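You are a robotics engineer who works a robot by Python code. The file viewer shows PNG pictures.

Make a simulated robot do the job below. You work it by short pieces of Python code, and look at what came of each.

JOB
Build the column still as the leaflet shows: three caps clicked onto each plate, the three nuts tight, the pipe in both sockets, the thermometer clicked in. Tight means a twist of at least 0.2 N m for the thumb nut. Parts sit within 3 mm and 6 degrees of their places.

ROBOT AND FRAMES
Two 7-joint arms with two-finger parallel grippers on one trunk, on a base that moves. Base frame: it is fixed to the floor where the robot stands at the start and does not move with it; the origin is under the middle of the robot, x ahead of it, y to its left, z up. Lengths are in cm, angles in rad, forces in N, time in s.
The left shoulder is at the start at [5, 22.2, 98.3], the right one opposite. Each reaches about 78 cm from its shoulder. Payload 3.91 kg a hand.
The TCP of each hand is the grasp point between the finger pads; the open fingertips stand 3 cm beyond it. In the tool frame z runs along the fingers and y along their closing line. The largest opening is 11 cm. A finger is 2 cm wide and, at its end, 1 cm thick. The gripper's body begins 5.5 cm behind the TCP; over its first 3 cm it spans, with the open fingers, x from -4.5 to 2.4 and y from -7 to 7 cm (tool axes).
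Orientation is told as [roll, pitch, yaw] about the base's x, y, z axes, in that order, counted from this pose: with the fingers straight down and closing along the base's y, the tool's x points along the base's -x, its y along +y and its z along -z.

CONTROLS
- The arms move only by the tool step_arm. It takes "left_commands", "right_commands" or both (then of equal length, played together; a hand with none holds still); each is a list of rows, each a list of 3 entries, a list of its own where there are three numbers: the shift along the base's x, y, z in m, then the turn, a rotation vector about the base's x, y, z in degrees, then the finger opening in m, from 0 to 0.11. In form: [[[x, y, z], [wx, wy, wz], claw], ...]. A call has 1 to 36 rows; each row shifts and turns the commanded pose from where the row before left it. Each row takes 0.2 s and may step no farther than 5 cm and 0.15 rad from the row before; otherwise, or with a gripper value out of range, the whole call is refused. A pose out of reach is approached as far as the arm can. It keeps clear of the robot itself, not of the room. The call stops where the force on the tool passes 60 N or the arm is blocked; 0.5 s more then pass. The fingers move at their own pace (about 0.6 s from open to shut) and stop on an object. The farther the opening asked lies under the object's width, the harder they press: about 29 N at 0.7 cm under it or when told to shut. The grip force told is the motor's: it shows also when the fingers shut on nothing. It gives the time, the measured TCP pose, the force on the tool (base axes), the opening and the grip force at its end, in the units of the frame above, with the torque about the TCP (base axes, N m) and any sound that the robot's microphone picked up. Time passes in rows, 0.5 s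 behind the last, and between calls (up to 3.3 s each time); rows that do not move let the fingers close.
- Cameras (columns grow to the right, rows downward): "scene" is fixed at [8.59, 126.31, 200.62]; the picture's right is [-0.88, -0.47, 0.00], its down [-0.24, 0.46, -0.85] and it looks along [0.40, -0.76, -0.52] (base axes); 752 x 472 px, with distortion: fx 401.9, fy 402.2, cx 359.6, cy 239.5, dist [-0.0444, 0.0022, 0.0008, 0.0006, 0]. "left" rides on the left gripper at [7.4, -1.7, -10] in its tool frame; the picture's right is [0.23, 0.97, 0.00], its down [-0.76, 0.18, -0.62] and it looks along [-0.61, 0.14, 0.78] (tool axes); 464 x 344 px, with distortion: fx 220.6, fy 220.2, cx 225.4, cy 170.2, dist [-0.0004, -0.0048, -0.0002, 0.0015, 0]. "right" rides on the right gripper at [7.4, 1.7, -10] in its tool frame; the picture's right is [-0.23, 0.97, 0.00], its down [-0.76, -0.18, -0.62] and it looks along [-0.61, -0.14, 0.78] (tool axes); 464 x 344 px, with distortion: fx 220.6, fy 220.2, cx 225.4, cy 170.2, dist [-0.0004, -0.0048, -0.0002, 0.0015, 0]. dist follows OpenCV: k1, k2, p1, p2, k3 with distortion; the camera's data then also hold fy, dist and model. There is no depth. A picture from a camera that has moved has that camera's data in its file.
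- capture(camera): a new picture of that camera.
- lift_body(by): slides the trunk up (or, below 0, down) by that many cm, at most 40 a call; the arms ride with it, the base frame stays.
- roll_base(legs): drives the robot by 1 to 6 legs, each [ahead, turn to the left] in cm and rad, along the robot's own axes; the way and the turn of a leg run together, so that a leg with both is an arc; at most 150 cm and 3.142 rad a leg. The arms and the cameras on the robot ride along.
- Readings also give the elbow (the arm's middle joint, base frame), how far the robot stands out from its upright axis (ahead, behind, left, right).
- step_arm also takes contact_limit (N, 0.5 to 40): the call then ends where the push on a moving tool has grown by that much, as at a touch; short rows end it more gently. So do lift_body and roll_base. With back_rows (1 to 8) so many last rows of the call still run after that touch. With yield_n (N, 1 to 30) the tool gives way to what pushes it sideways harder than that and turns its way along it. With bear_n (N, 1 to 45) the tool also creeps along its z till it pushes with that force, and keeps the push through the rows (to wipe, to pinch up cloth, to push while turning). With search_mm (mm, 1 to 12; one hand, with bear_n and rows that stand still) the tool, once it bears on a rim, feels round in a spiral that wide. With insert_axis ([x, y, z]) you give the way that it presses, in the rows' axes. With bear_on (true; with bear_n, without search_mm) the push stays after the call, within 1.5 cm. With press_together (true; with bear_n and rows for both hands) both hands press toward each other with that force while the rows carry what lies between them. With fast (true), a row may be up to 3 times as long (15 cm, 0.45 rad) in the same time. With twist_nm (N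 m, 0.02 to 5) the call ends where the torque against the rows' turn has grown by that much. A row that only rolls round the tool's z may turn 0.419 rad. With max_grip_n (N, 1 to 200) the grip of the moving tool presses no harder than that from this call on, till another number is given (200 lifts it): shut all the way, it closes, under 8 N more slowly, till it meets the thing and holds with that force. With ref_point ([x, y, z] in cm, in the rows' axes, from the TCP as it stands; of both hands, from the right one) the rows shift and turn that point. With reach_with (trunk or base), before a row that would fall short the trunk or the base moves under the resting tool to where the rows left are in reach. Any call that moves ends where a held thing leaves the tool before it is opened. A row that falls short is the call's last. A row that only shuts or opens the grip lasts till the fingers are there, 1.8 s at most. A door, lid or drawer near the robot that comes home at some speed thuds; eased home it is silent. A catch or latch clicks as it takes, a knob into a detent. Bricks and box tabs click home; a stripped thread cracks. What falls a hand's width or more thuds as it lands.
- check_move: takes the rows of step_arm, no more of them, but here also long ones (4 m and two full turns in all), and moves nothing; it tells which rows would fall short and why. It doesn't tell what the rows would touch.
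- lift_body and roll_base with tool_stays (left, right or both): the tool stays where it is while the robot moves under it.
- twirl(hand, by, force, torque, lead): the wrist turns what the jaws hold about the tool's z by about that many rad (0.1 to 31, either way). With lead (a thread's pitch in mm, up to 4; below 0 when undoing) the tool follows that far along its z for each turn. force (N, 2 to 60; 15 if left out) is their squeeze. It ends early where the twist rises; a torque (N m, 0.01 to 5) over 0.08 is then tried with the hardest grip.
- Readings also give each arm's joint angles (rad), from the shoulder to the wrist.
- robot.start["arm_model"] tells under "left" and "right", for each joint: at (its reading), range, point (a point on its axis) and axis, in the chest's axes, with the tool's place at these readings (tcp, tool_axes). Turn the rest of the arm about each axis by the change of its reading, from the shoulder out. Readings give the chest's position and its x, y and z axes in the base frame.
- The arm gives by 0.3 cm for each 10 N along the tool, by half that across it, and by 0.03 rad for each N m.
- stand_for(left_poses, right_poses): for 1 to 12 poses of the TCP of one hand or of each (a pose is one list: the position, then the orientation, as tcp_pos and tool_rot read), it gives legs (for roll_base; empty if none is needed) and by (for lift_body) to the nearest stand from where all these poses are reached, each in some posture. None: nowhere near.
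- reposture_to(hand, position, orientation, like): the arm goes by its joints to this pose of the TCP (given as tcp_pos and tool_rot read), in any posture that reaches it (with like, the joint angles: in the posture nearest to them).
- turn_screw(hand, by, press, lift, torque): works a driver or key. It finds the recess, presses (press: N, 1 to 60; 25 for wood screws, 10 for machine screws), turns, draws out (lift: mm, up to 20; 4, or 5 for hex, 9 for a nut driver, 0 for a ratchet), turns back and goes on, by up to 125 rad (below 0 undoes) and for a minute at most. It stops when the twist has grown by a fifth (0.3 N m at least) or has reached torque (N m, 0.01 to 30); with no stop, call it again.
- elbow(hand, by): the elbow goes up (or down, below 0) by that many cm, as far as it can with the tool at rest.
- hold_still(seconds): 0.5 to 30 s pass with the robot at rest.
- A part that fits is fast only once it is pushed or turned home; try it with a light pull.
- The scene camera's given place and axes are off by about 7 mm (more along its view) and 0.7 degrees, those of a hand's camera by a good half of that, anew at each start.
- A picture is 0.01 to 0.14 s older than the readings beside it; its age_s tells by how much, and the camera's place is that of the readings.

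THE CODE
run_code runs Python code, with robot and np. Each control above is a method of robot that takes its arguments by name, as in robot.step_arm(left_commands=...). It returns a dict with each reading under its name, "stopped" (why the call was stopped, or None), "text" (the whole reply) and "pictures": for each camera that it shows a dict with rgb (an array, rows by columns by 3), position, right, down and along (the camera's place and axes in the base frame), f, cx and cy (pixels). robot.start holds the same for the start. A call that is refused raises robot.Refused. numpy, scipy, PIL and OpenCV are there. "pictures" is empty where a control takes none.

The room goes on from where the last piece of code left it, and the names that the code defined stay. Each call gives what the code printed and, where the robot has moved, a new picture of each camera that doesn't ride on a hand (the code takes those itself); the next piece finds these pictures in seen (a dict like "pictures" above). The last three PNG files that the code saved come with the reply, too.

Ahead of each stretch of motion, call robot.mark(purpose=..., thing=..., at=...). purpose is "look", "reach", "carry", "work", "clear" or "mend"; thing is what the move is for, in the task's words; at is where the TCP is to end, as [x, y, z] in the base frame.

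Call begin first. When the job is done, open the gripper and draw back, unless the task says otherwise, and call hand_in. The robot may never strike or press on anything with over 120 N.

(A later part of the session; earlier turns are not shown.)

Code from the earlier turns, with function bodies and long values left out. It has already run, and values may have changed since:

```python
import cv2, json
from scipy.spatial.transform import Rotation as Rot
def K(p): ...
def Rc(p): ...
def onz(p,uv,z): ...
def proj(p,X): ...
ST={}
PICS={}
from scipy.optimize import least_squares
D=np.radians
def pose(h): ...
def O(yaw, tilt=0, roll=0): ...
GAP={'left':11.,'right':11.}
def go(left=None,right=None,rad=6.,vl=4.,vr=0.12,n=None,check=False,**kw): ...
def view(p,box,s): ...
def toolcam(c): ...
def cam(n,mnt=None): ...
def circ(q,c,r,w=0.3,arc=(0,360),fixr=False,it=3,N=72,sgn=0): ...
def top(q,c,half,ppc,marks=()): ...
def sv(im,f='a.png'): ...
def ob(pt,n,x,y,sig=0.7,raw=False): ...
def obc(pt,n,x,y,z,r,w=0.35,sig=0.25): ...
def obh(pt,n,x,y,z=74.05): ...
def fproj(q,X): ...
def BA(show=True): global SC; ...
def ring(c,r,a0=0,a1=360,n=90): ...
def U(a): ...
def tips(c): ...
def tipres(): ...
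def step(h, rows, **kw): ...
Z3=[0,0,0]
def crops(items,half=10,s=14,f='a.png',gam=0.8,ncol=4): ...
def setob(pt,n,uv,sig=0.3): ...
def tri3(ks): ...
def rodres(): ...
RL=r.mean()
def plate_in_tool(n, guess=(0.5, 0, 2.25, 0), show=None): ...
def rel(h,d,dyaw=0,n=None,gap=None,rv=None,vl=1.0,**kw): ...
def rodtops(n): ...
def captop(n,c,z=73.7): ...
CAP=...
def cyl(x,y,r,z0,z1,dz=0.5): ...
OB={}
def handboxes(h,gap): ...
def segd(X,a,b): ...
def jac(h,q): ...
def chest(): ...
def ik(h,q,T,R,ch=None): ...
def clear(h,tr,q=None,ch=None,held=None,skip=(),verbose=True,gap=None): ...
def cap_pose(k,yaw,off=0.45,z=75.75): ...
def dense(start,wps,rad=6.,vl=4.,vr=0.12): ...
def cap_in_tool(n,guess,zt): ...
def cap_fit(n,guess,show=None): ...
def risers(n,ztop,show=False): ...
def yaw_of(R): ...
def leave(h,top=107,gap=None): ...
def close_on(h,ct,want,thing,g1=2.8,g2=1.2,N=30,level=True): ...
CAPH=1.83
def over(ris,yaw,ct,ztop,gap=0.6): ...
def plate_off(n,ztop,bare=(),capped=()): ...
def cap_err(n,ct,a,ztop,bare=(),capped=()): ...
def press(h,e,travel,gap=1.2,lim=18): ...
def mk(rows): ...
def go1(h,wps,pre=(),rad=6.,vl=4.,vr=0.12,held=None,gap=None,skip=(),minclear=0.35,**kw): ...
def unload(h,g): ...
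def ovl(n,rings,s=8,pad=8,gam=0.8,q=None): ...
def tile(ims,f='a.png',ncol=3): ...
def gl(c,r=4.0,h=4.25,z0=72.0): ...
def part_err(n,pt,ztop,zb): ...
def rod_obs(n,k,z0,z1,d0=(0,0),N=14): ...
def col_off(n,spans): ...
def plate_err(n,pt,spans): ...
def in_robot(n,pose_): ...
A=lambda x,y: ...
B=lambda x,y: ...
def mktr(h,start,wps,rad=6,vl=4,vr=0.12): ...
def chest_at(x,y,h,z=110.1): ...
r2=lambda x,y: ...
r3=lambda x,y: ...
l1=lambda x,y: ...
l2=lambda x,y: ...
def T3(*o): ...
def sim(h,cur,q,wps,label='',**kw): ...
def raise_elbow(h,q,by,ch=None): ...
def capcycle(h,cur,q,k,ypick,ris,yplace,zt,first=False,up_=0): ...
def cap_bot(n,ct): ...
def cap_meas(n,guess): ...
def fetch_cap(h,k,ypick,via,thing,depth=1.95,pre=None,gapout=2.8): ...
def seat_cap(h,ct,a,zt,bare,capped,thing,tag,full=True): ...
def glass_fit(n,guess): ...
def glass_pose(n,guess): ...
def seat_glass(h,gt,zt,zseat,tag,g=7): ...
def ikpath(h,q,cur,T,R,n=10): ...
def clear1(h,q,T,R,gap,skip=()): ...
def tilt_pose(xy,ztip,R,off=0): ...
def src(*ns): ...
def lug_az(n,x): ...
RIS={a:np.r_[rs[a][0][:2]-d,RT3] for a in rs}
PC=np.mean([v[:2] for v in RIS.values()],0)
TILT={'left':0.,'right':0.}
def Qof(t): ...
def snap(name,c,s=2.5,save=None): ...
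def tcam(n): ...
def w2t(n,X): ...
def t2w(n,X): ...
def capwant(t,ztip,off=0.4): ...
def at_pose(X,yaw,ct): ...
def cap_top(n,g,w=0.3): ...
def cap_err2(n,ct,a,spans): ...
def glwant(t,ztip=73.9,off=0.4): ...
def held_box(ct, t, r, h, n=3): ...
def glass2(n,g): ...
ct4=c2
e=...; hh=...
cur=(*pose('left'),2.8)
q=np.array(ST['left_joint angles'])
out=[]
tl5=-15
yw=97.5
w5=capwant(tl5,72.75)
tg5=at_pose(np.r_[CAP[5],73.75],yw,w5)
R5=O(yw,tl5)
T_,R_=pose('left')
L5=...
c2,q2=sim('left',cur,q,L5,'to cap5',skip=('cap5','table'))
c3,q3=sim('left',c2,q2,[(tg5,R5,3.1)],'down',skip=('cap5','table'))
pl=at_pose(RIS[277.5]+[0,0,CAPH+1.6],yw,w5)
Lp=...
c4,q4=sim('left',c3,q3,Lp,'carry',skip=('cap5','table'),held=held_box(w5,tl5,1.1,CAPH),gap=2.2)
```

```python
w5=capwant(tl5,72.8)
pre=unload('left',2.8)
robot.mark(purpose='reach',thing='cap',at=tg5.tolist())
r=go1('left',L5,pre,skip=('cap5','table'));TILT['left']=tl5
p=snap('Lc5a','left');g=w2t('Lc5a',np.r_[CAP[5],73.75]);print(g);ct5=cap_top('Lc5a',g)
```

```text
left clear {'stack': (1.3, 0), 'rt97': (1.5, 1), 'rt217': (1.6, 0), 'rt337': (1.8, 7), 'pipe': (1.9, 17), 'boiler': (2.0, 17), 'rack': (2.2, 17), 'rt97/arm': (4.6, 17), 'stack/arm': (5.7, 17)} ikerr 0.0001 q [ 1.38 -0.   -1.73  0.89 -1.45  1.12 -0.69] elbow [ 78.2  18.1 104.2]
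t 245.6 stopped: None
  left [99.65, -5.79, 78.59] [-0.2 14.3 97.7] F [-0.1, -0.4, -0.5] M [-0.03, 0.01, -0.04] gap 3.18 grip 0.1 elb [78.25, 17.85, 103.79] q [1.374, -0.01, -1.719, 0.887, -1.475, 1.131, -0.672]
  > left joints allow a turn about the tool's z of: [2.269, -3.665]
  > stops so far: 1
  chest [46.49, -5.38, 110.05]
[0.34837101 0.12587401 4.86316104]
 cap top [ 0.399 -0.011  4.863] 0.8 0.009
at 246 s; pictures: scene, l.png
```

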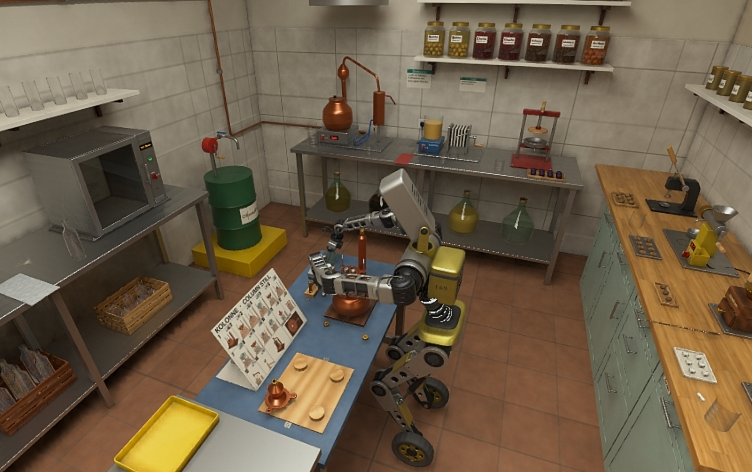

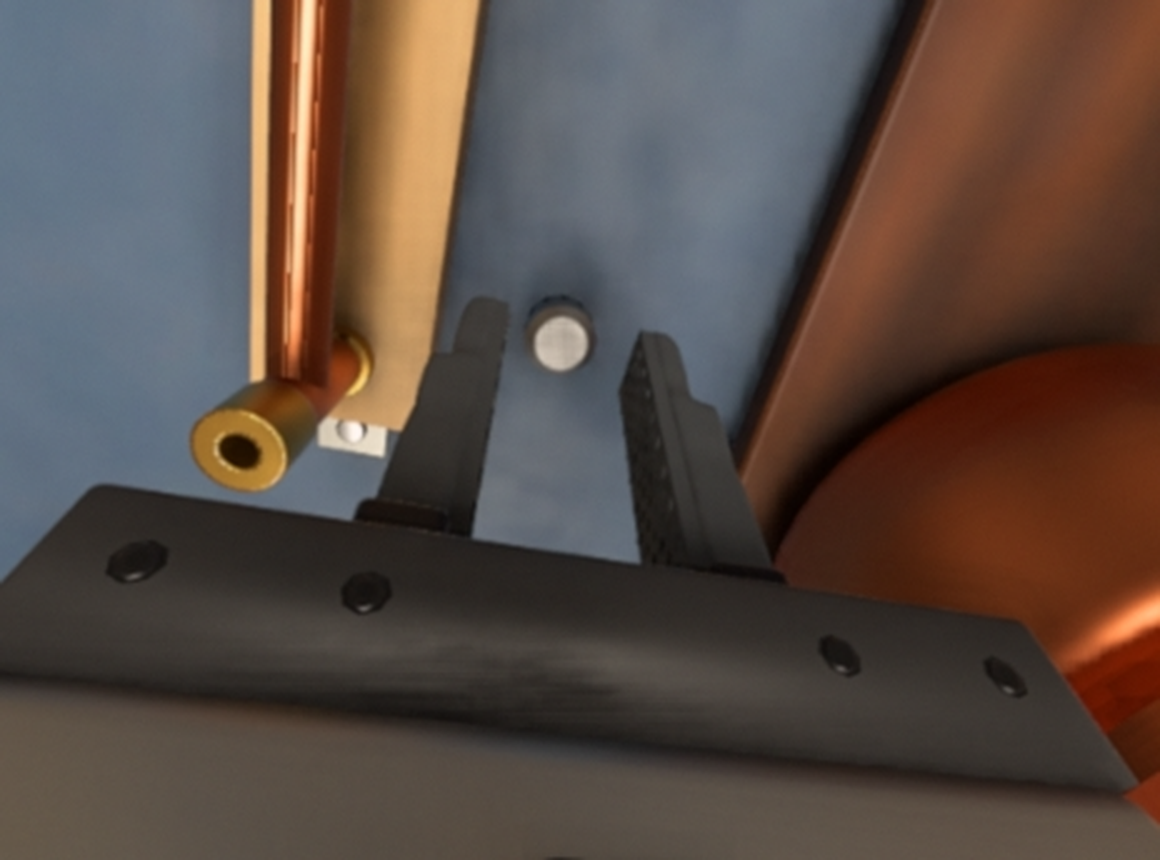

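```python
T_,R_=pose('left');cw=t2w('Lc5a',ct5);d=at_pose(cw,yaw_of(R_),w5)-T_;rv=np.degrees(Rot.from_matrix(O(yaw_of(R_),tl5)@R_.T).as_rotvec());print(d,rv)
r=step('left',[([d[0],d[1],-0.5],rv,3.1)]+[([0,0,(d[2]+0.5)/5],Z3,3.1)]*5,contact_limit=4)
p=snap('Lc5b','left',save=False);ct5=cap_top('Lc5b',np.r_[w5[:2],w2t('Lc5b',np.r_[CAP[5],73.75])[2]]);print(w5)
if not r['stopped'] and np.linalg.norm(ct5-w5)<0.35:
    T_,R_=pose('left');d=R_@Qof(tl5).T@((ct5-w5)*[0.5,0.8,0])
    step('left',[(d,Z3,2.7),(Z3,Z3,1.2),(Z3,Z3,1.2)],max_grip_n=30)
    p=snap('Lc5c','left');ct5=cap_top('Lc5c',np.r_[w5[:2],(ct5[2]+w2t('Lc5c',np.r_[CAP[5],73.75])[2])/2]);OB.pop('cap5',None)
```

```text
[ 0.01838348  0.03527911 -2.91958063] [-0.66552878  0.04654068 -0.03558311]
t 247.2 stopped: None
  left [99.63, -5.56, 75.81] [ 0.2 15.1 97.9] F [0.1, 0.0, -0.4] M [-0.01, -0.02, 0.01] gap 3.18 grip 0.0 elb [77.83, 17.24, 102.08] q [1.314, -0.033, -1.724, 0.81, -1.478, 1.091, -0.731]
  > left joints allow a turn about the tool's z of: [2.269, -3.665]
  > stops so far: 1
  chest [46.49, -5.38, 110.05]
 cap top [0.479 0.073 2.   ] 0.801 0.007
[0.37645714 0.         1.94777748]
t 248.5 stopped: None
  left [99.61, -5.66, 75.8] [ 0.2 15.1 97.9] F [0.3, 0.4, 0.0] M [0.01, -0.02, -0.01] gap 2.12 grip 26.5 elb [77.76, 17.14, 102.15] q [1.314, -0.037, -1.724, 0.806, -1.478, 1.091, -0.731]
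  > left_mean force: [0.36, 0.0, -0.24]
  > right_mean force: [-0.55, -0.13, 2.38]
  > left joints allow a turn about the tool's z of: [2.269, -3.665]
  > stops so far: 1
  chest [46.49, -5.38, 110.05]
 cap top [ 0.324 -0.025  2.008] 0.804 0.012
at 249 s; pictures: scene, l.png
```

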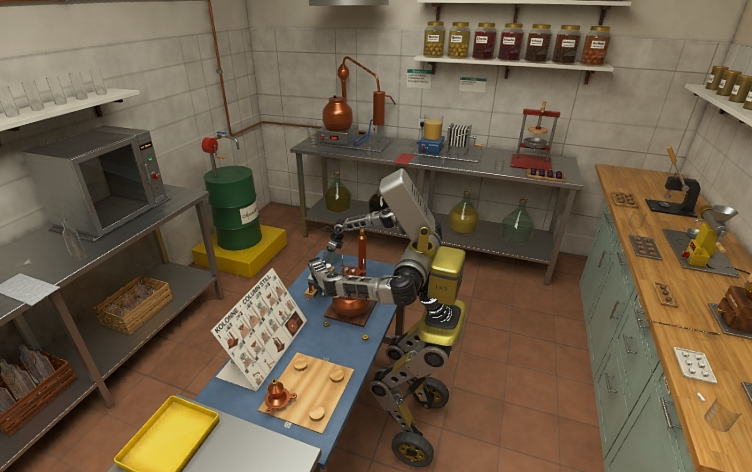

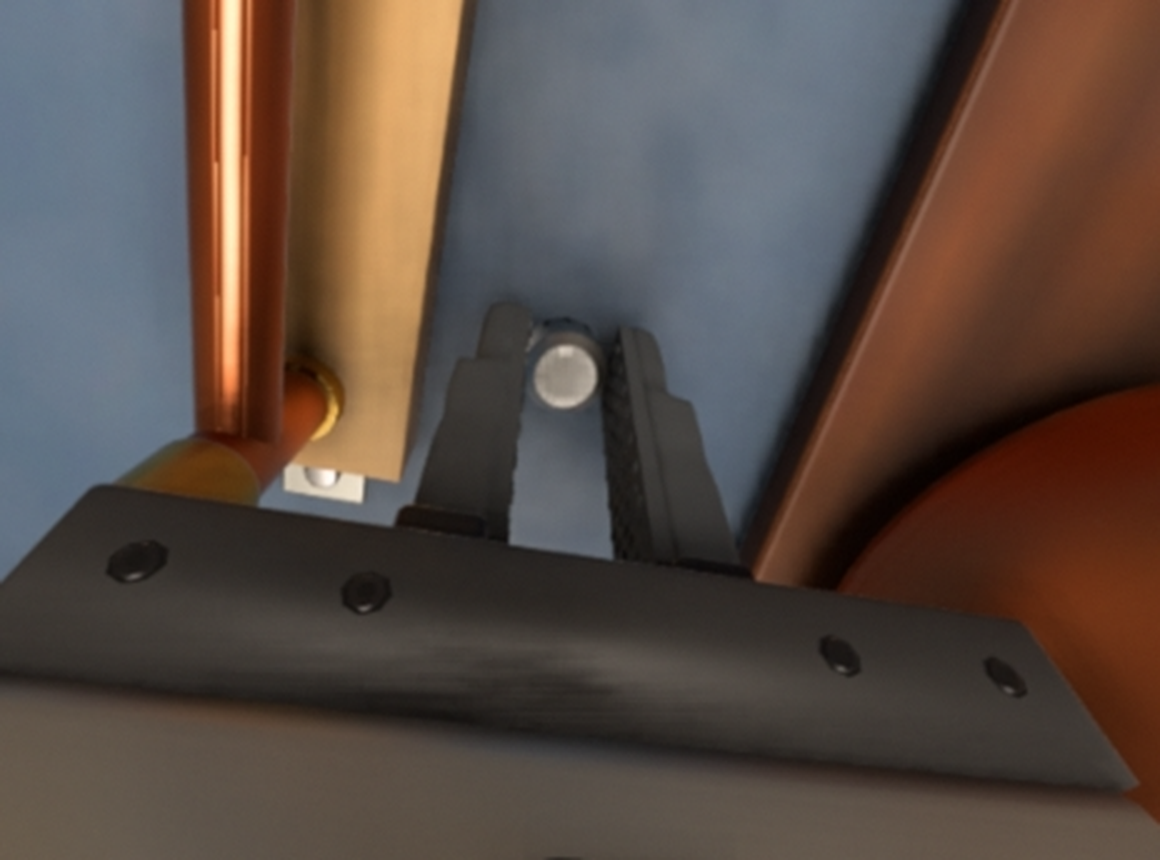

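```python
T_,R_=pose('left');pl=at_pose(RIS[277.5]+[0,0,CAPH+1.6],97.5,ct5)
Lp=[(T_+[0,0,10],R5,1.2),(np.r_[T_[:2],101.],R5,1.2),(np.array([93,-5.5,106.5]),R5,1.2),(np.r_[pl[:2],106.5],R5,1.2),(pl,R5,1.2)]
robot.mark(purpose='carry',thing='cap',at=(pl-[0,0,1.6]).tolist())
r=go1('left',Lp,held=held_box(ct5,tl5,1.1,CAPH),gap=2.2,skip=('table',))
p=snap('L58','left');c2=cap_top('L58',ct5)
d=col_off('L58',{'rt217':(95,99.8),'rt337':(95,99.8)});e,hh=cap_err2('L58',ct5,277.5,{'rt217':(95,99.8),'rt337':(95,99.8)})
```

```text
left clear {'pipe': (0.9, 0), 'boiler': (1.4, 1), 'rack': (1.6, 1), 'rt337': (1.8, 11), 'rt217': (2.0, 14), 'stack': (3.4, 14), 'rt97/arm': (4.2, 0), 'stack/arm': (4.4, 0), 'rt97': (5.0, 14)} ikerr 0.0001 q [ 1.82  0.34 -1.52  1.86 -1.31  1.36 -0.  ] elbow [ 76.   28.  117.3]
t 252.0 stopped: None
  left [82.24, -5.18, 101.1] [ 0.1 15.2 97.2] F [-1.4, -0.2, 0.0] M [-0.02, -0.02, -0.01] gap 2.12 grip 25.8 elb [75.65, 28.05, 118.09] q [1.845, 0.339, -1.543, 1.862, -1.283, 1.346, -0.014]
  > left joints allow a turn about the tool's z of: [2.967, -4.014]
  > stops so far: 1
  chest [46.34, -5.44, 109.99]
 cap top [ 0.341 -0.03   2.008] 0.806 0.009
 rods [(np.float64(0.02), np.float64(0.005), 14), (np.float64(-0.09), np.float64(0.0), 14)] shift [ 0.08  -0.046]
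 rods [(np.float64(0.02), np.float64(0.005), 14), (np.float64(-0.09), np.float64(0.0), 14)] shift [ 0.08  -0.046]
 err [ 0.144 -0.012] height over riser 1.67
at 252 s; pictures: scene, l.png
```

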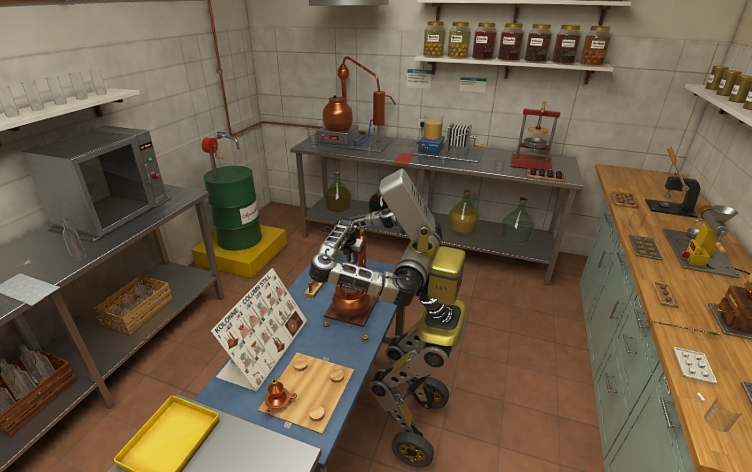

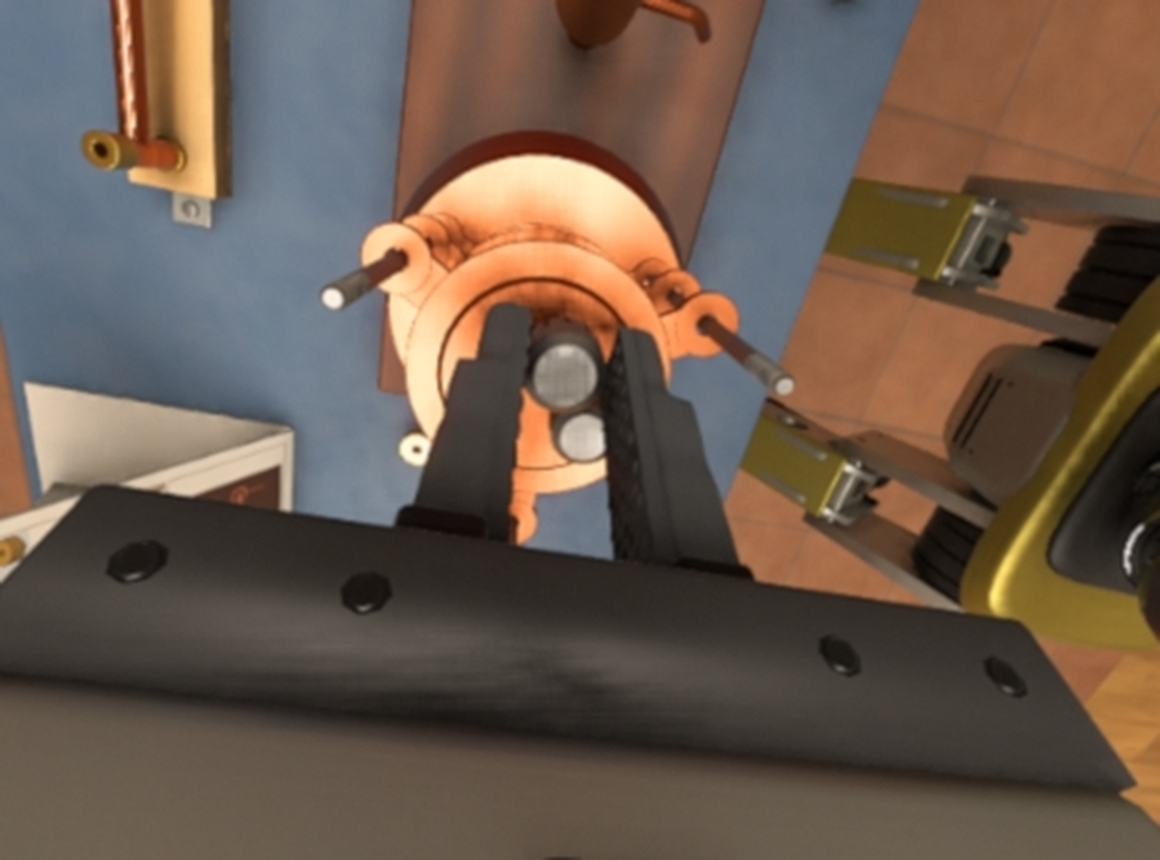

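```python
ct5=(ct5+c2)/2;sp2={'rt217':(95,99.8),'rt337':(95,99.8)}
def chk(n):
    e,hh=cap_err2(n,ct5,277.5,sp2);d=col_off(n,sp2)
    f=circ(cam(n),np.r_[PC,94.04],4.62,0.2,arc=(235,380),fixr=True);c=circ(cam(n),np.r_[RIS[157.5][:2],96.2],0.8,0.2,arc=(40,200),fixr=True)
    print(' rim-rods',(f[0][:2]-PC-d).round(3),'cap-rods',(c[0][:2]-RIS[157.5][:2]-d).round(3),round(c[2],3));return e,hh
e,hh=chk('L58')
rel('left',[e[0]*0.6,e[1]*0.6,-(hh-0.55)],vl=0.5)
p=snap('L59','left',save=False);e,hh=chk('L59')
if np.linalg.norm(e)<0.14:
    T_,_=pose('left');robot.mark(purpose='work',thing='cap',at=(T_-[0,0,hh+1.2]).tolist())
    r=press('left',e*0.75,hh+1.15+0.65)
    p=snap('L60','left');c2=cap_top('L60',ct5);print(t2w('L60',c2))
```

```text
rods [(np.float64(0.02), np.float64(0.005), 14), (np.float64(-0.09), np.float64(0.0), 14)] shift [ 0.08  -0.046]
 err [ 0.14  -0.004] height over riser 1.67
 rods [(np.float64(0.02), np.float64(0.005), 14), (np.float64(-0.09), np.float64(0.0), 14)] shift [ 0.08  -0.046]
 rim-rods [0.073 0.047] cap-rods [0.141 0.192] 0.018
t 253.0 stopped: None
  left [82.43, -5.25, 99.9] [ 0.1 15.1 97.2] F [0.5, 1.0, -0.5] M [0.01, 0.01, 0.02] gap 2.12 grip 26.9 elb [75.8, 27.78, 117.2] q [1.824, 0.333, -1.56, 1.864, -1.309, 1.33, -0.014]
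  > left joints allow a turn about the tool's z of: [2.967, -4.014]
  > stops so far: 1
  chest [46.34, -5.43, 109.99]
 rods [(np.float64(0.0), np.float64(0.0), 14), (np.float64(-0.03), np.float64(0.005), 14)] shift [ 0.031 -0.01 ]
 err [-0.073  0.093] height over riser 0.47
 rods [(np.float64(0.0), np.float64(0.0), 14), (np.float64(-0.03), np.float64(0.005), 14)] shift [ 0.031 -0.01 ]
 rim-rods [0.087 0.044] cap-rods [ 0.123 -0.013] 0.009
t 255.8 stopped: None
  left [82.26, -5.1, 98.22] [-0.1 15.2 97.2] F [-0.6, 0.8, 11.7] M [0.04, 0.02, 0.02] gap 2.12 grip 26.3 elb [76.0, 28.22, 116.25] q [1.792, 0.34, -1.587, 1.887, -1.353, 1.297, -0.003]
  > left joints allow a turn about the tool's z of: [2.967, -4.014]
  > heard: snap
  > stops so far: 1
  chest [46.3, -5.43, 110.01]
 cap top [ 0.329 -0.03   2.008] 0.813 0.013
[82.46871718 -5.41931233 96.13979773]
at 256 s; pictures: scene, l.png
```

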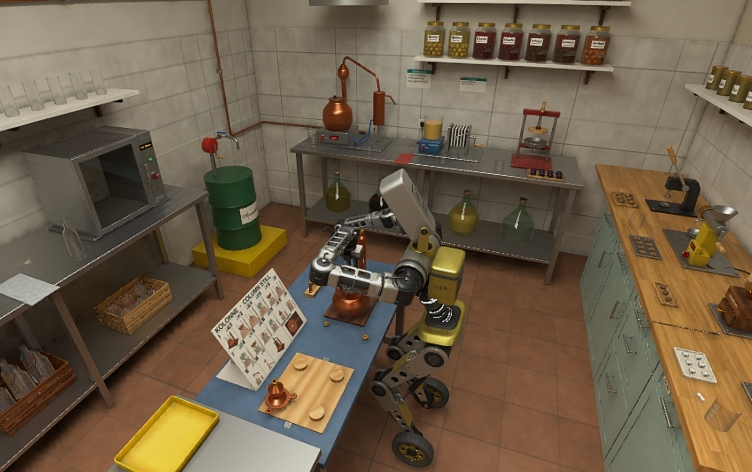

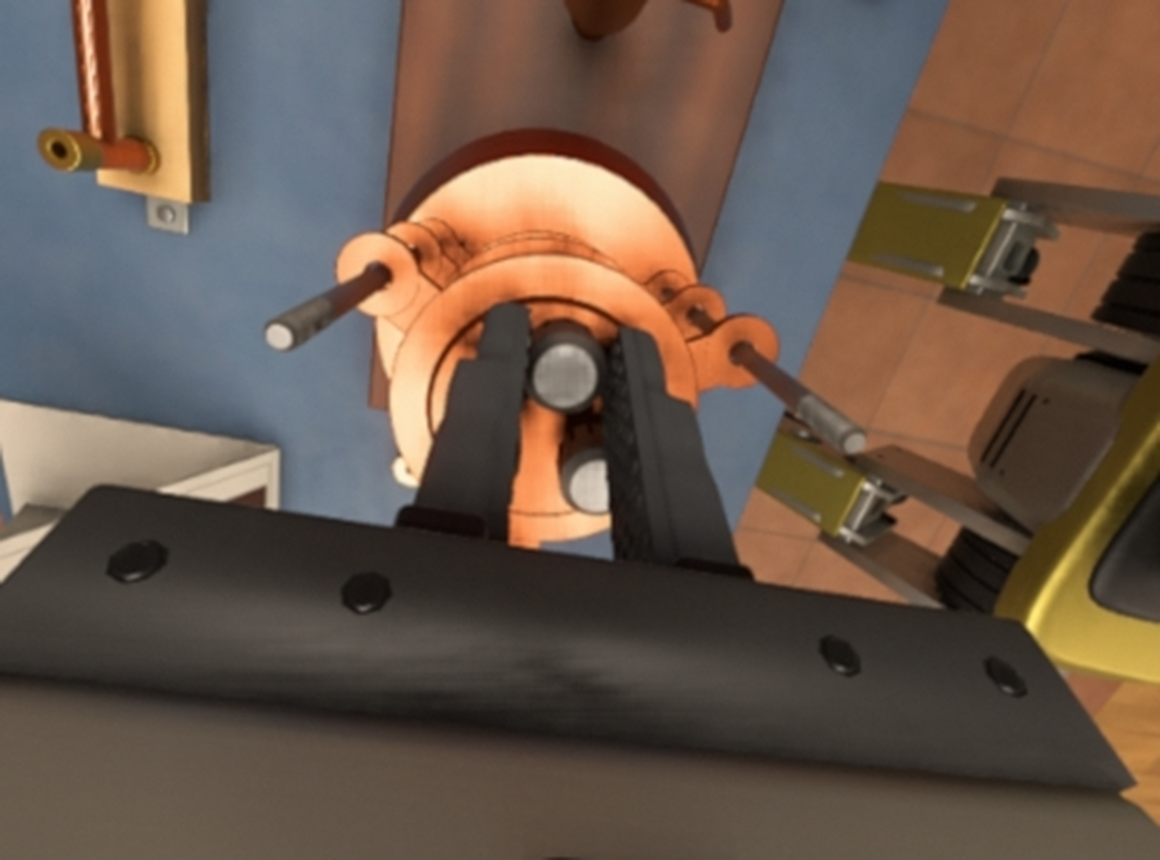

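```python
X=OB['dome'][0];c0=X[:,:2].mean(0);print(c0,[(round(z,1),round(float(np.linalg.norm(X[np.isclose(X[:,2],z),:2]-c0,axis=1).max()),2)) for z in np.unique(X[:,2])])
vis=[]
for n,p in PICS.items():
    if n.startswith('_'): continue
    try:
        q=cam(n)
    except Exception: continue
    Xc=(np.array([81.2,55.2,79])-q['position'])@Rc(q)
    if Xc[2]<=0: continue
    uv=proj(q,[[81.2,55.2,79]])[0];H_,W_=p['rgb'].shape[:2]
    if 0<uv[0]<W_ and 0<uv[1]<H_ and Xc[2]/np.linalg.norm(Xc)>0.55: vis.append((n,uv.round(),round(np.linalg.norm(Xc),1)))
print(vis)
ims=[]
for n,uv,dd in vis:
    if n in('L3','L2','L4','L5','L46','S5','L1','L30','L31') :
        h=int(9*PICS[n]['f']/dd*1.25);b=view(PICS[n],(int(uv[0]-h),int(uv[1]-h),int(uv[0]+h),int(uv[1]+h)),500/(2*h)).copy();cv2.putText(b,n,(5,20),0,0.7,(255,255,0),2);ims.append(b)
tile(ims,'a.png',ncol=3)
```

```text
[81.5 55. ] [(np.float64(74.0), 3.0), (np.float64(74.5), 3.0), (np.float64(75.0), 3.0), (np.float64(75.4), 3.0), (np.float64(75.9), 3.0), (np.float64(76.4), 3.0), (np.float64(76.9), 3.0), (np.float64(77.3), 3.0), (np.float64(77.8), 3.0), (np.float64(78.3), 3.0), (np.float64(78.8), 3.0), (np.float64(79.2), 3.0), (np.float64(79.7), 3.0), (np.float64(80.2), 3.0), (np.float64(80.7), 3.0), (np.float64(81.1), 3.0), (np.float64(81.6), 3.0), (np.float64(82.1), 3.0), (np.float64(82.6), 3.0), (np.float64(83.0), 3.0), (np.float64(83.5), 3.0), (np.float64(84.0), 3.0)]
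[('S1', array([275., 390.]), np.float64(157.8)), ('L2', array([398., 118.]), np.float64(62.7)), ('L0', array([326., 260.]), np.float64(73.5)), ('S0', array([275., 390.]), np.float64(157.8)), ('S2', array([275., 390.]), np.float64(157.8)), ('L3', array([192., 243.]), np.float64(28.9)), ('R3', array([283., 146.]), np.float64(99.9)), ('S3', array([275., 390.]), np.float64(157.8)), ('L4', array([188., 322.]), np.float64(26.2)), ('L5', array([185., 324.]), np.float64(26.2)), ('L6', array([164., 256.]), np.float64(74.9)), ('R6', array([283., 146.]), np.float64(99.9)), ('L7', array([161., 263.]), np.float64(73.6)), ('R7', array([283., 146.]), np.float64(99.9)), ('L8', array([159., 271.]), np.float64(72.5)), ('R8', array([283., 146.]), np.float64(99.9)), ('L9', array([159., 271.]), np.float64(72.5)), ('R9', array([283., 146.]), np.float64(99.9)), ('L10', array([152., 297.]), np.float64(69.9)), ('R10', array([283., 146.]), np.float64(99.9)), ('L11', array([147., 326.]), np.float64(67.8)), ('R11', array([283., 146.]), np.float64(99.9)), ('L12', array([146., 325.]), np.float64(68.0)), ('R12', array([283., 146.]), np.float64(99.9)), ('L15', array([149., 287.]), np.float64(70.7)), ('L16', array([144., 309.]), np.float64(68.6)), ('R16', array([283., 146.]), np.float64(99.9)), ('L17', array([142., 317.]), np.float64(68.2)), ('R17', array([283., 146.]), np.float64(99.8)), ('L18', array([142., 318.]), np.float64(68.2)), ('R18', array([283., 146.]), np.float64(99.8)), ('L19', array([461., 341.]), np.float64(37.2)), ('R30', array([283., 146.]), np.float64(99.9)), ('L34', array([152., 302.]), np.float64(69.4)), ('L35', array([151., 311.]), np.float64(68.5)), ('L36', array([151., 313.]), np.float64(68.6)), ('L37', array([151., 313.]), np.float64(68.6)), ('R37', array([283., 146.]), np.float64(99.9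)), ('L40', array([159., 258.]), np.float64(74.4)), ('L41', array([158., 265.]), np.float64(73.3)), ('L42', array([157., 271.]), np.float64(72.6)), ('L43', array([147., 310.]), np.float64(68.7)), ('R43', array([283., 146.]), np.float64(99.9)), ('L44', array([147., 310.]), np.float64(68.7)), ('S4', array([275., 390.]), np.float64(157.8)), ('L45', array([196., 257.]), np.float64(74.9)), ('R45', array([286., 145.]), np.float64(100.4)), ('S5', array([275., 390.]), np.float64(157.8)), ('L50', array([162., 256.]), np.float64(74.7)), ('L51', array([160., 263.]), np.float64(73.4)), ('L52', array([159., 268.]), np.float64(72.6)), ('L53', array([153., 288.]), np.float64(70.5)), ('L54', array([154., 288.]), np.float64(70.5))]
at 256 s; pictures: a.png
```

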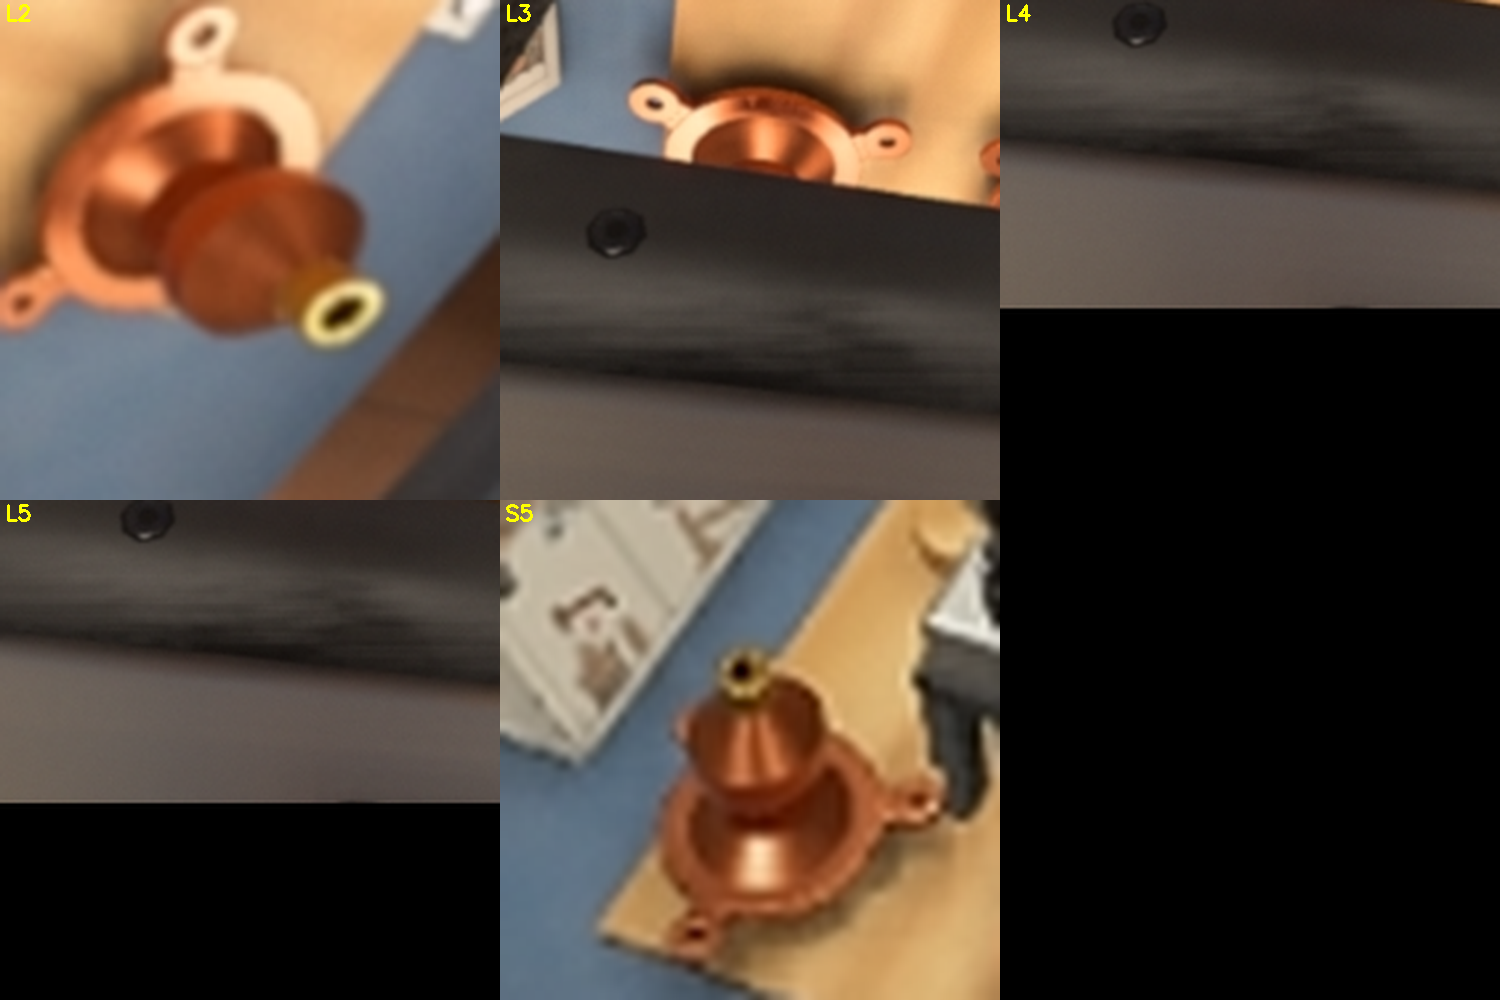

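```python
q=cam('L47');hs=[]
for uv in((92.0,23.0),(47.4,119.2)):
    c=onz(q,uv,74.6);f=circ(q,c,0.38,0.2);hs.append(f[0]);print(f[0].round(2),f[1])
print(np.linalg.norm(hs[0]-hs[1]))
DC=np.array([81.25,55.0])
for n in('L2','L3','L47','S5'):
    q=cam(n)
    try:
        f=circ(q,np.r_[DC,74.6],4.6,0.5,arc={'L47':(110,210),'L3':(230,330)}.get(n,(0,360)),fixr=True);print(n,f[0].round(2),f[2])
    except Exception as ex: print(n,ex)
cols=[(0,255,0),(0,255,255),(255,255,0),(255,0,255),(255,255,255),(0,128,255)]
prof=[(74.6,4.6),(75.0,3.5),(76.8,1.7),(78.8,2.7),(79.9,2.7),(83.7,1.05)]
ims=[ovl(n,[(np.r_[DC,z],r,c) for (z,r),c in zip(prof,cols)],s=650,pad=10) for n in('L2','L47','S5')]
tile(ims,'a.png')
```

```text
[76.46 51.3  74.6 ] 0.38246175758921186
[80.5  60.88 74.6 ] 0.3447243021312464
10.397339282881232
L2 [81.13 54.98 74.6 ] 0.08504660258741548
L3 [81.16 55.02 74.6 ] 0.01817864753024221
L47 [81.26 54.91 74.6 ] 0.027644063333957018
S5 [81.28 54.9  74.6 ] 0.09739925156543074
at 256 s; pictures: a.png
```

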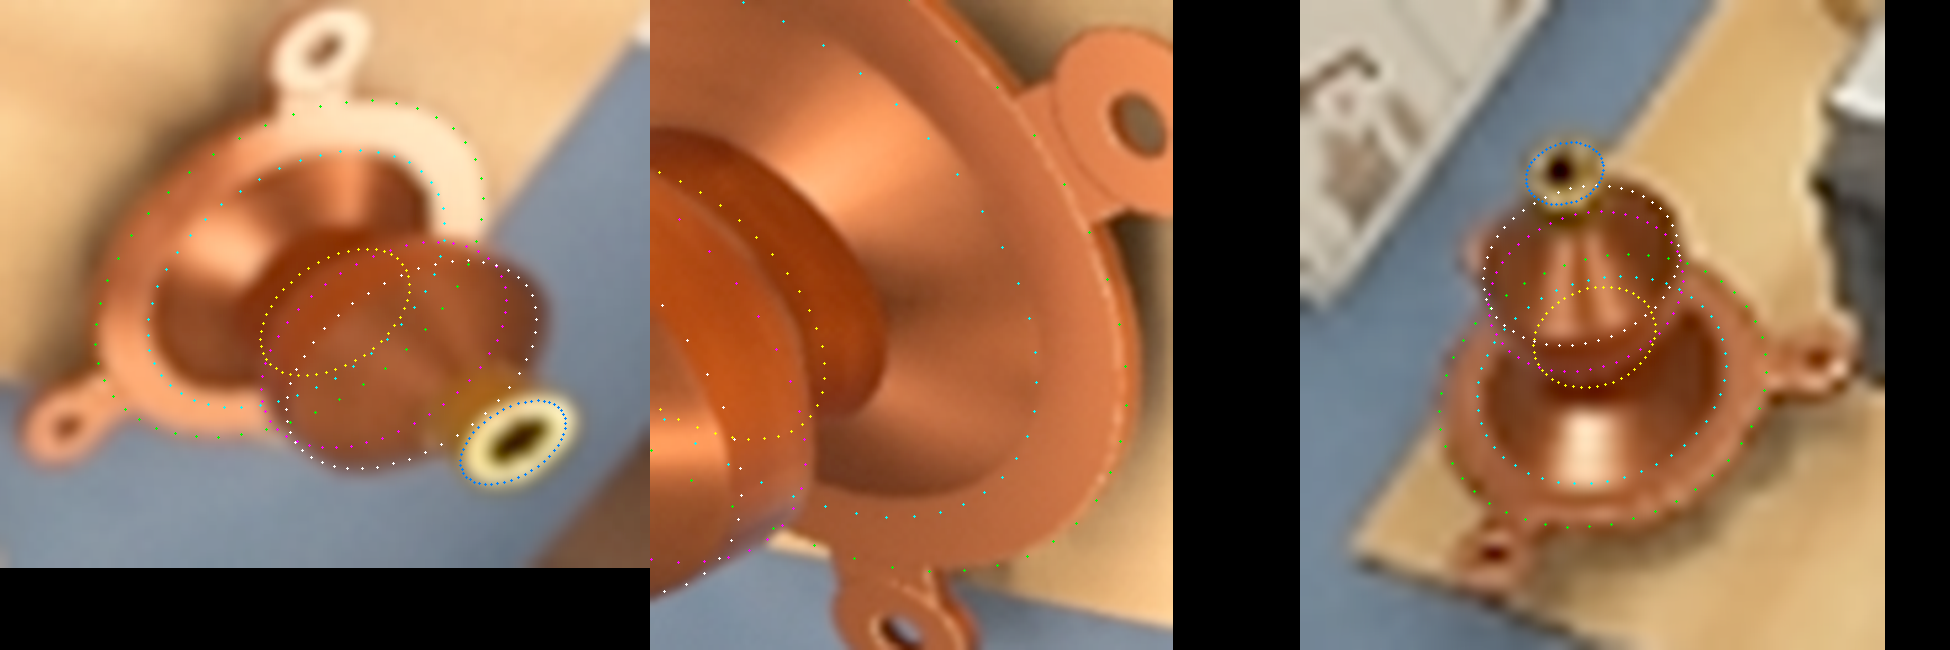

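```python
DC=np.array([81.25,54.93]);T_,R_=pose('left')
OB['dome']=(np.vstack([ring(np.r_[DC,z],r,n=24) for z,r in((74.6,4.65),(76,2.6),(78.8,2.85),(80.2,2.85),(82,1.3),(83.7,1.2))]),0)
tgD=np.r_[DC,81.3]
pre=unload('left',2.8)
L=[(T_+[0,0,3],R_,2.8),(T_+[0,0,8],O(97.5,-12),3.5),(np.array([79,12,107.]),O(97.5,-5),6),(np.array([79,42,100.]),O(97.5),8),(tgD+[0,0,13],O(97.5),8),(tgD+[0,0,4.0],O(97.5),8)]
GAP['left']=2.8;c2,q2=sim('left',(T_,R_,2.8),np.array(ST['left_joint angles']),L,skip=('table',))
robot.mark(purpose='reach',thing='dome',at=tgD.tolist())
r=go1('left',L,pre,skip=('table',));TILT['left']=0
p=snap('L61','left')
```

```text
22 left clear {'stack': (1.5, 0), 'rt217': (1.6, 1), 'rt337': (1.7, 0), 'rt97': (2.4, 0), 'dome': (2.4, 21), 'cond': (4.7, 0)} ikerr 0.0001 q [ 1.55  1.36 -1.75  1.24 -1.51  1.39 -1.67] elbow [ 54.1  46.6 109.5]
left clear {'stack': (1.5, 0), 'rt217': (1.6, 1), 'rt337': (1.7, 0), 'rt97': (2.4, 0), 'dome': (2.4, 21), 'cond': (4.7, 0)} ikerr 0.0001 q [ 1.55  1.36 -1.75  1.24 -1.51  1.39 -1.67] elbow [ 54.1  46.6 109.5]
t 261.5 stopped: None
  left [81.44, 55.04, 85.25] [ 0.1 -0.1 97.5] F [-0.3, -0.3, -0.2] M [0.05, 0.02, 0.04] gap 7.99 grip 0.0 elb [54.52, 46.2, 109.31] q [1.456, 1.354, -1.641, 1.227, -1.534, 1.391, -1.676]
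  > left joints allow a turn about the tool's z of: [1.222, -4.538]
  > stops so far: 1
  chest [46.42, -5.43, 110.44]
at 261 s; pictures: scene, l.png
```

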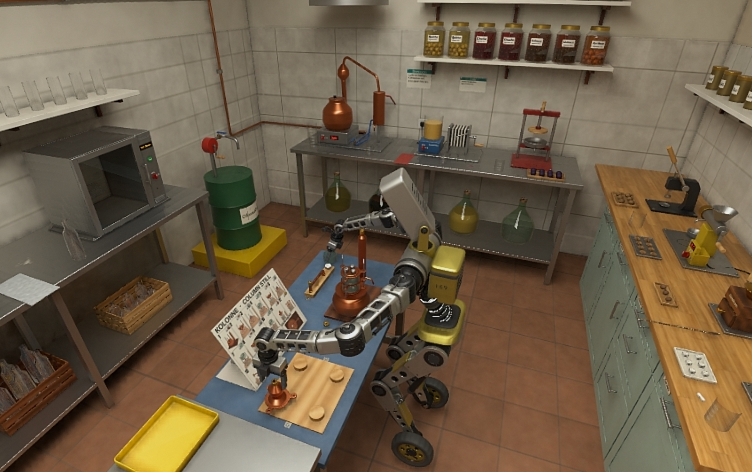

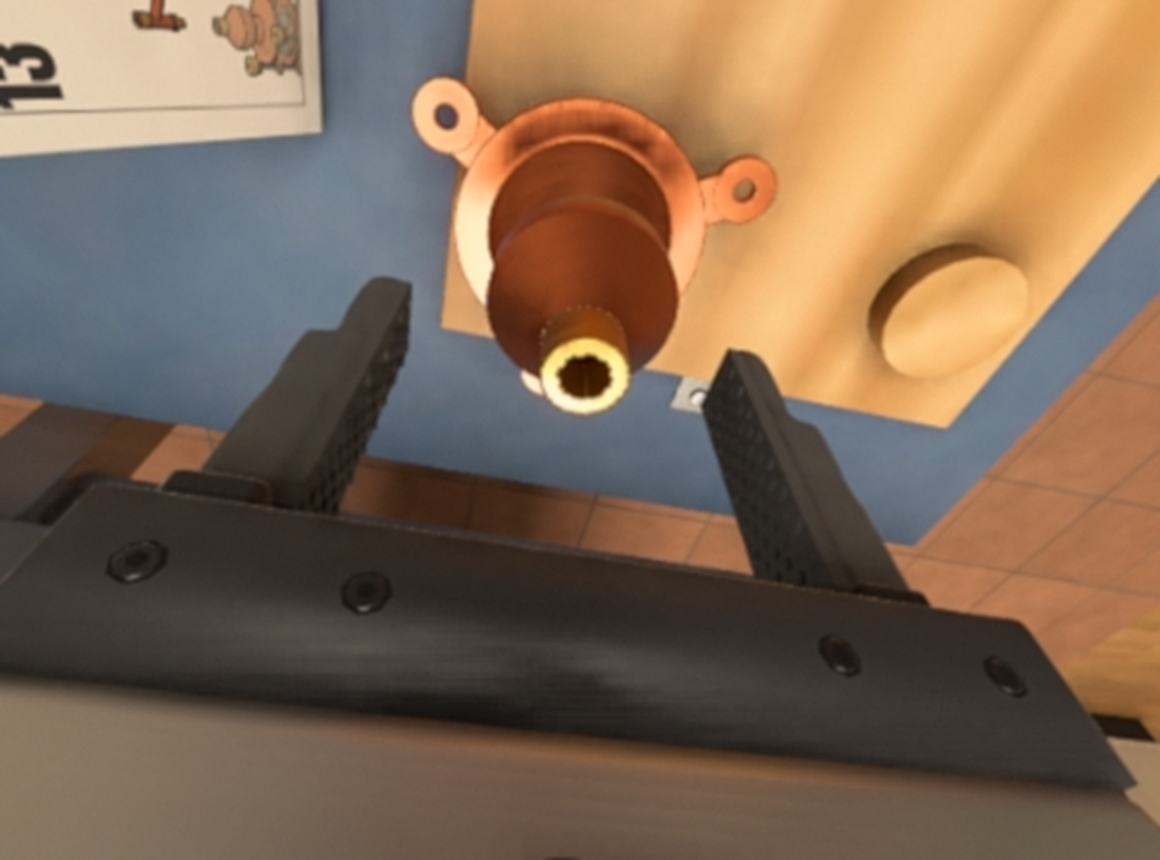

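```python
def dome_in_tool(n,guess):
    q=tcam(n);x=np.array(guess,float)
    def holes(x): return np.array([[x[0]+RL*np.cos(D(180+x[3]+a)),x[1]+RL*np.sin(D(180+x[3]+a)),x[2]] for a in(120,240)])
    for it in range(2):
        fs=[circ(q,h,0.38,0.25 if it==0 else 0.15) for h in holes(x)];uv=np.array([f[3] for f in fs])
        s=least_squares(lambda x:(proj(q,holes(x))-uv).ravel(),x);x=s.x
    print('dome in tool',x.round(3),'r',[round(f[1],2) for f in fs],[round(f[2],3) for f in fs]);return x,holes(x)
g=w2t('L61',np.r_[DC,74.6]);xD,hD=dome_in_tool('L61',np.r_[g,0.3]);print(t2w('L61',xD[:3]))
q=tcam('L61')
f=circ(q,xD[:3]-[0,0,9.1],1.2,0.3);fi=circ(q,f[0],0.68,0.2);print('socket',f[0].round(3),round(f[1],3),round(f[2],3),fi[0].round(3),round(fi[1],3))
t=q['position'];k=(xD[0]-t[0])/(f[0][0]-t[0]);S_=t+(f[0]-t)*k;print('socket top on axis',S_.round(3),'above flange',xD[2]-S_[2],'r',f[1]*k,fi[1]*k)
for hgt in(4.5,5,5.5,6):
    b=circ(q,xD[:3]-[0,0,hgt],2.85,0.35,arc=(-100,100));k=(xD[0]-t[0])/(b[0][0]-t[0]);print(hgt,b[0].round(2),round(b[1],2),round(b[2],3),'-> h',round(xD[2]-(t+(b[0]-t)*k)[2],2),'r',round(b[1]*k,2))
sv(ovl('L61',[(xD[:3],4.62),(xD[:3]-[0,0,4.5],2.85,(255,255,0)),(xD[:3]-[0,0,5.7],2.8,(0,255,255)),(S_,1.2)],s=9,q=q,gam=0.6),'a.png')
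```

```text
dome in tool [ 0.222  0.383 10.693  0.087] r [np.float64(0.39), np.float64(0.4)] [0.003, 0.004]
[81.12360747 54.86309641 74.5887829 ]
socket [0.161 0.375 1.593] 1.061 0.01 [0.164 0.379 1.593] 0.635
socket top on axis [0.222 0.357 1.497] above flange 9.196123535819785 r 1.0514308288808936 0.629433609675454
4.5 [0.23 0.39 6.19] 2.86 0.029 -> h 4.49 r 2.86
5 [0.33 0.4  5.69] 2.86 0.05 -> h 4.77 r 2.9
5.5 [0.21 0.38 5.19] 2.8 0.009 -> h 5.52 r 2.79
6 [0.45 0.31 4.69] 2.7 0.009 -> h 5.52 r 2.79
at 261 s; pictures: a.png
```

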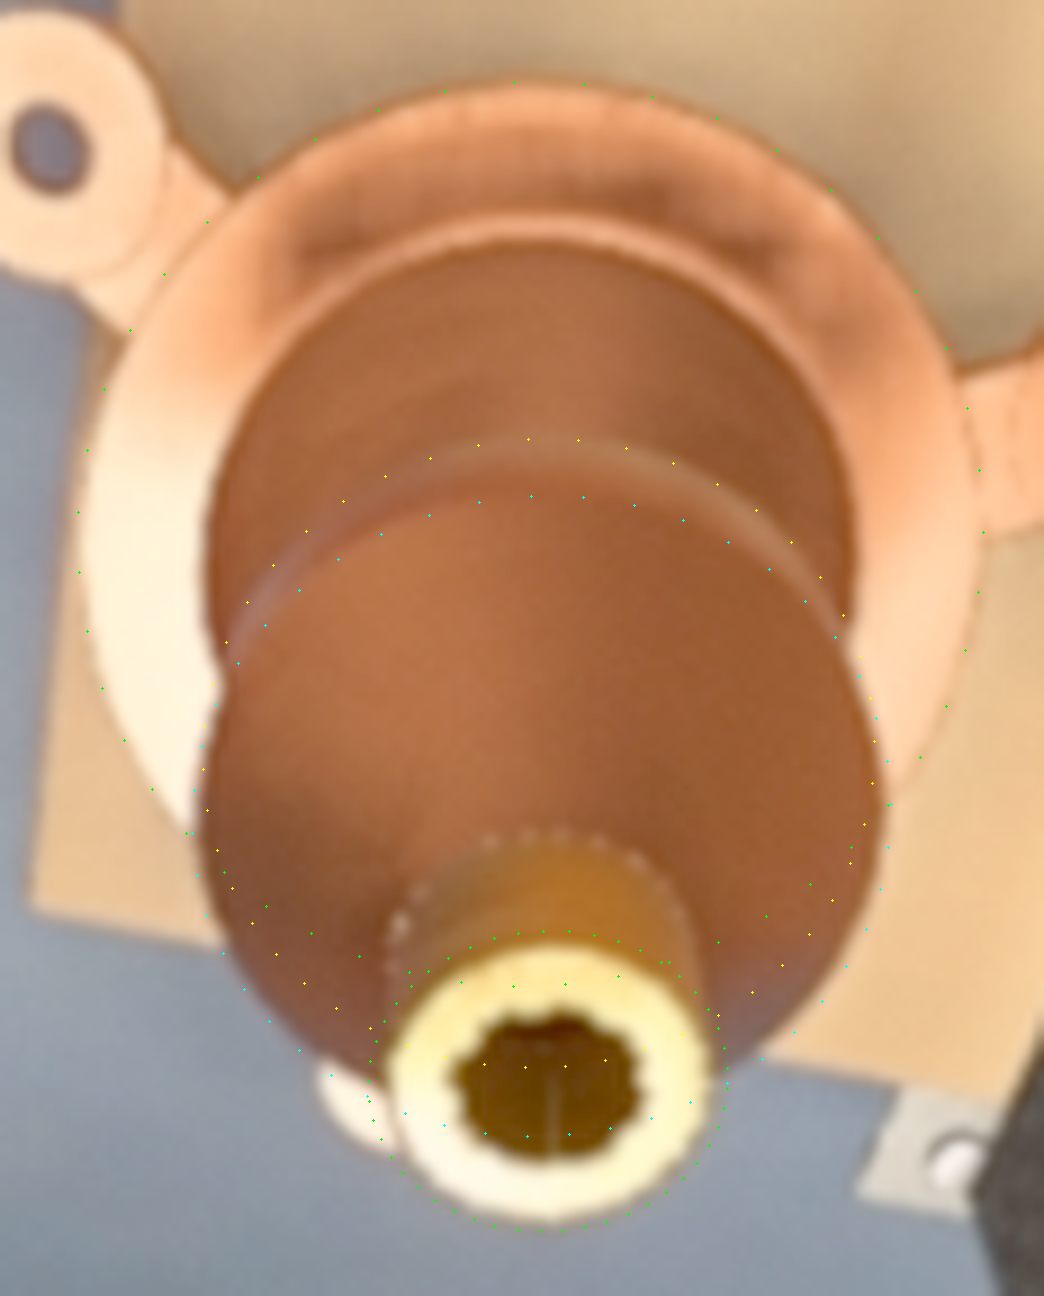

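```python
T_,R_=pose('left');wD=np.array([0,0,6.4]);d=R_@(xD[:3]-wD);print(d)
r=step('left',[([d[0]*0.6,d[1]*0.6,-0.6],Z3,7.8),([d[0]*0.3,d[1]*0.3,-1.1],Z3,7.6),([0,0,-1.2],Z3,7.3),([0,0,d[2]+2.9+0.5],Z3,7.1),([0,0,-0.5],Z3,7)])
p=snap('L62','left');xD,hD=dome_in_tool('L62',np.r_[wD,0.1])
if np.linalg.norm(xD[:3]-wD)<0.35:
    T_,R_=pose('left');d=R_@((xD[:3]-wD)*[0.7,0.8,0])
    step('left',[(d,Z3,6.4),(Z3,Z3,4.7),(Z3,Z3,4.7)],max_grip_n=30)
    p=snap('L63','left');xD,hD=dome_in_tool('L63',xD)
```

```text
[-0.35296437 -0.26177538 -4.29299299]
t 263.0 stopped: None
  left [81.02, 54.61, 80.93] [ 0.1 -0.1 97.5] F [-0.3, -0.4, -0.5] M [0.0, 0.0, -0.02] gap 7.06 grip 0.2 elb [54.56, 46.54, 108.34] q [1.358, 1.337, -1.669, 1.22, -1.513, 1.269, -1.669]
  > left joints allow a turn about the tool's z of: [1.222, -4.538]
  > stops so far: 1
  chest [46.43, -5.43, 110.44]
dome in tool [-0.219 -0.095  6.342  0.095] r [np.float64(0.39), np.float64(0.4)] [0.005, 0.007]
t 263.9 stopped: None
  left [81.05, 54.56, 80.96] [ 0.1 -0.1 97.5] F [1.1, 0.4, 0.3] M [0.03, 0.08, -0.01] gap 5.55 grip 23.7 elb [54.68, 46.5, 107.98] q [1.358, 1.333, -1.669, 1.211, -1.511, 1.271, -1.676]
  > left_mean force: [0.4, 0.14, 0.02]
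  > right_mean force: [-0.41, 0.18, 2.92]
  > left joints allow a turn about the tool's z of: [1.222, -4.538]
  > stops so far: 1
  chest [46.43, -5.43, 110.44]
dome in tool [-0.065 -0.029  6.373  0.058] r [np.float64(0.39), np.float64(0.4)] [0.006, 0.005]
at 264 s; pictures: scene, l.png
```

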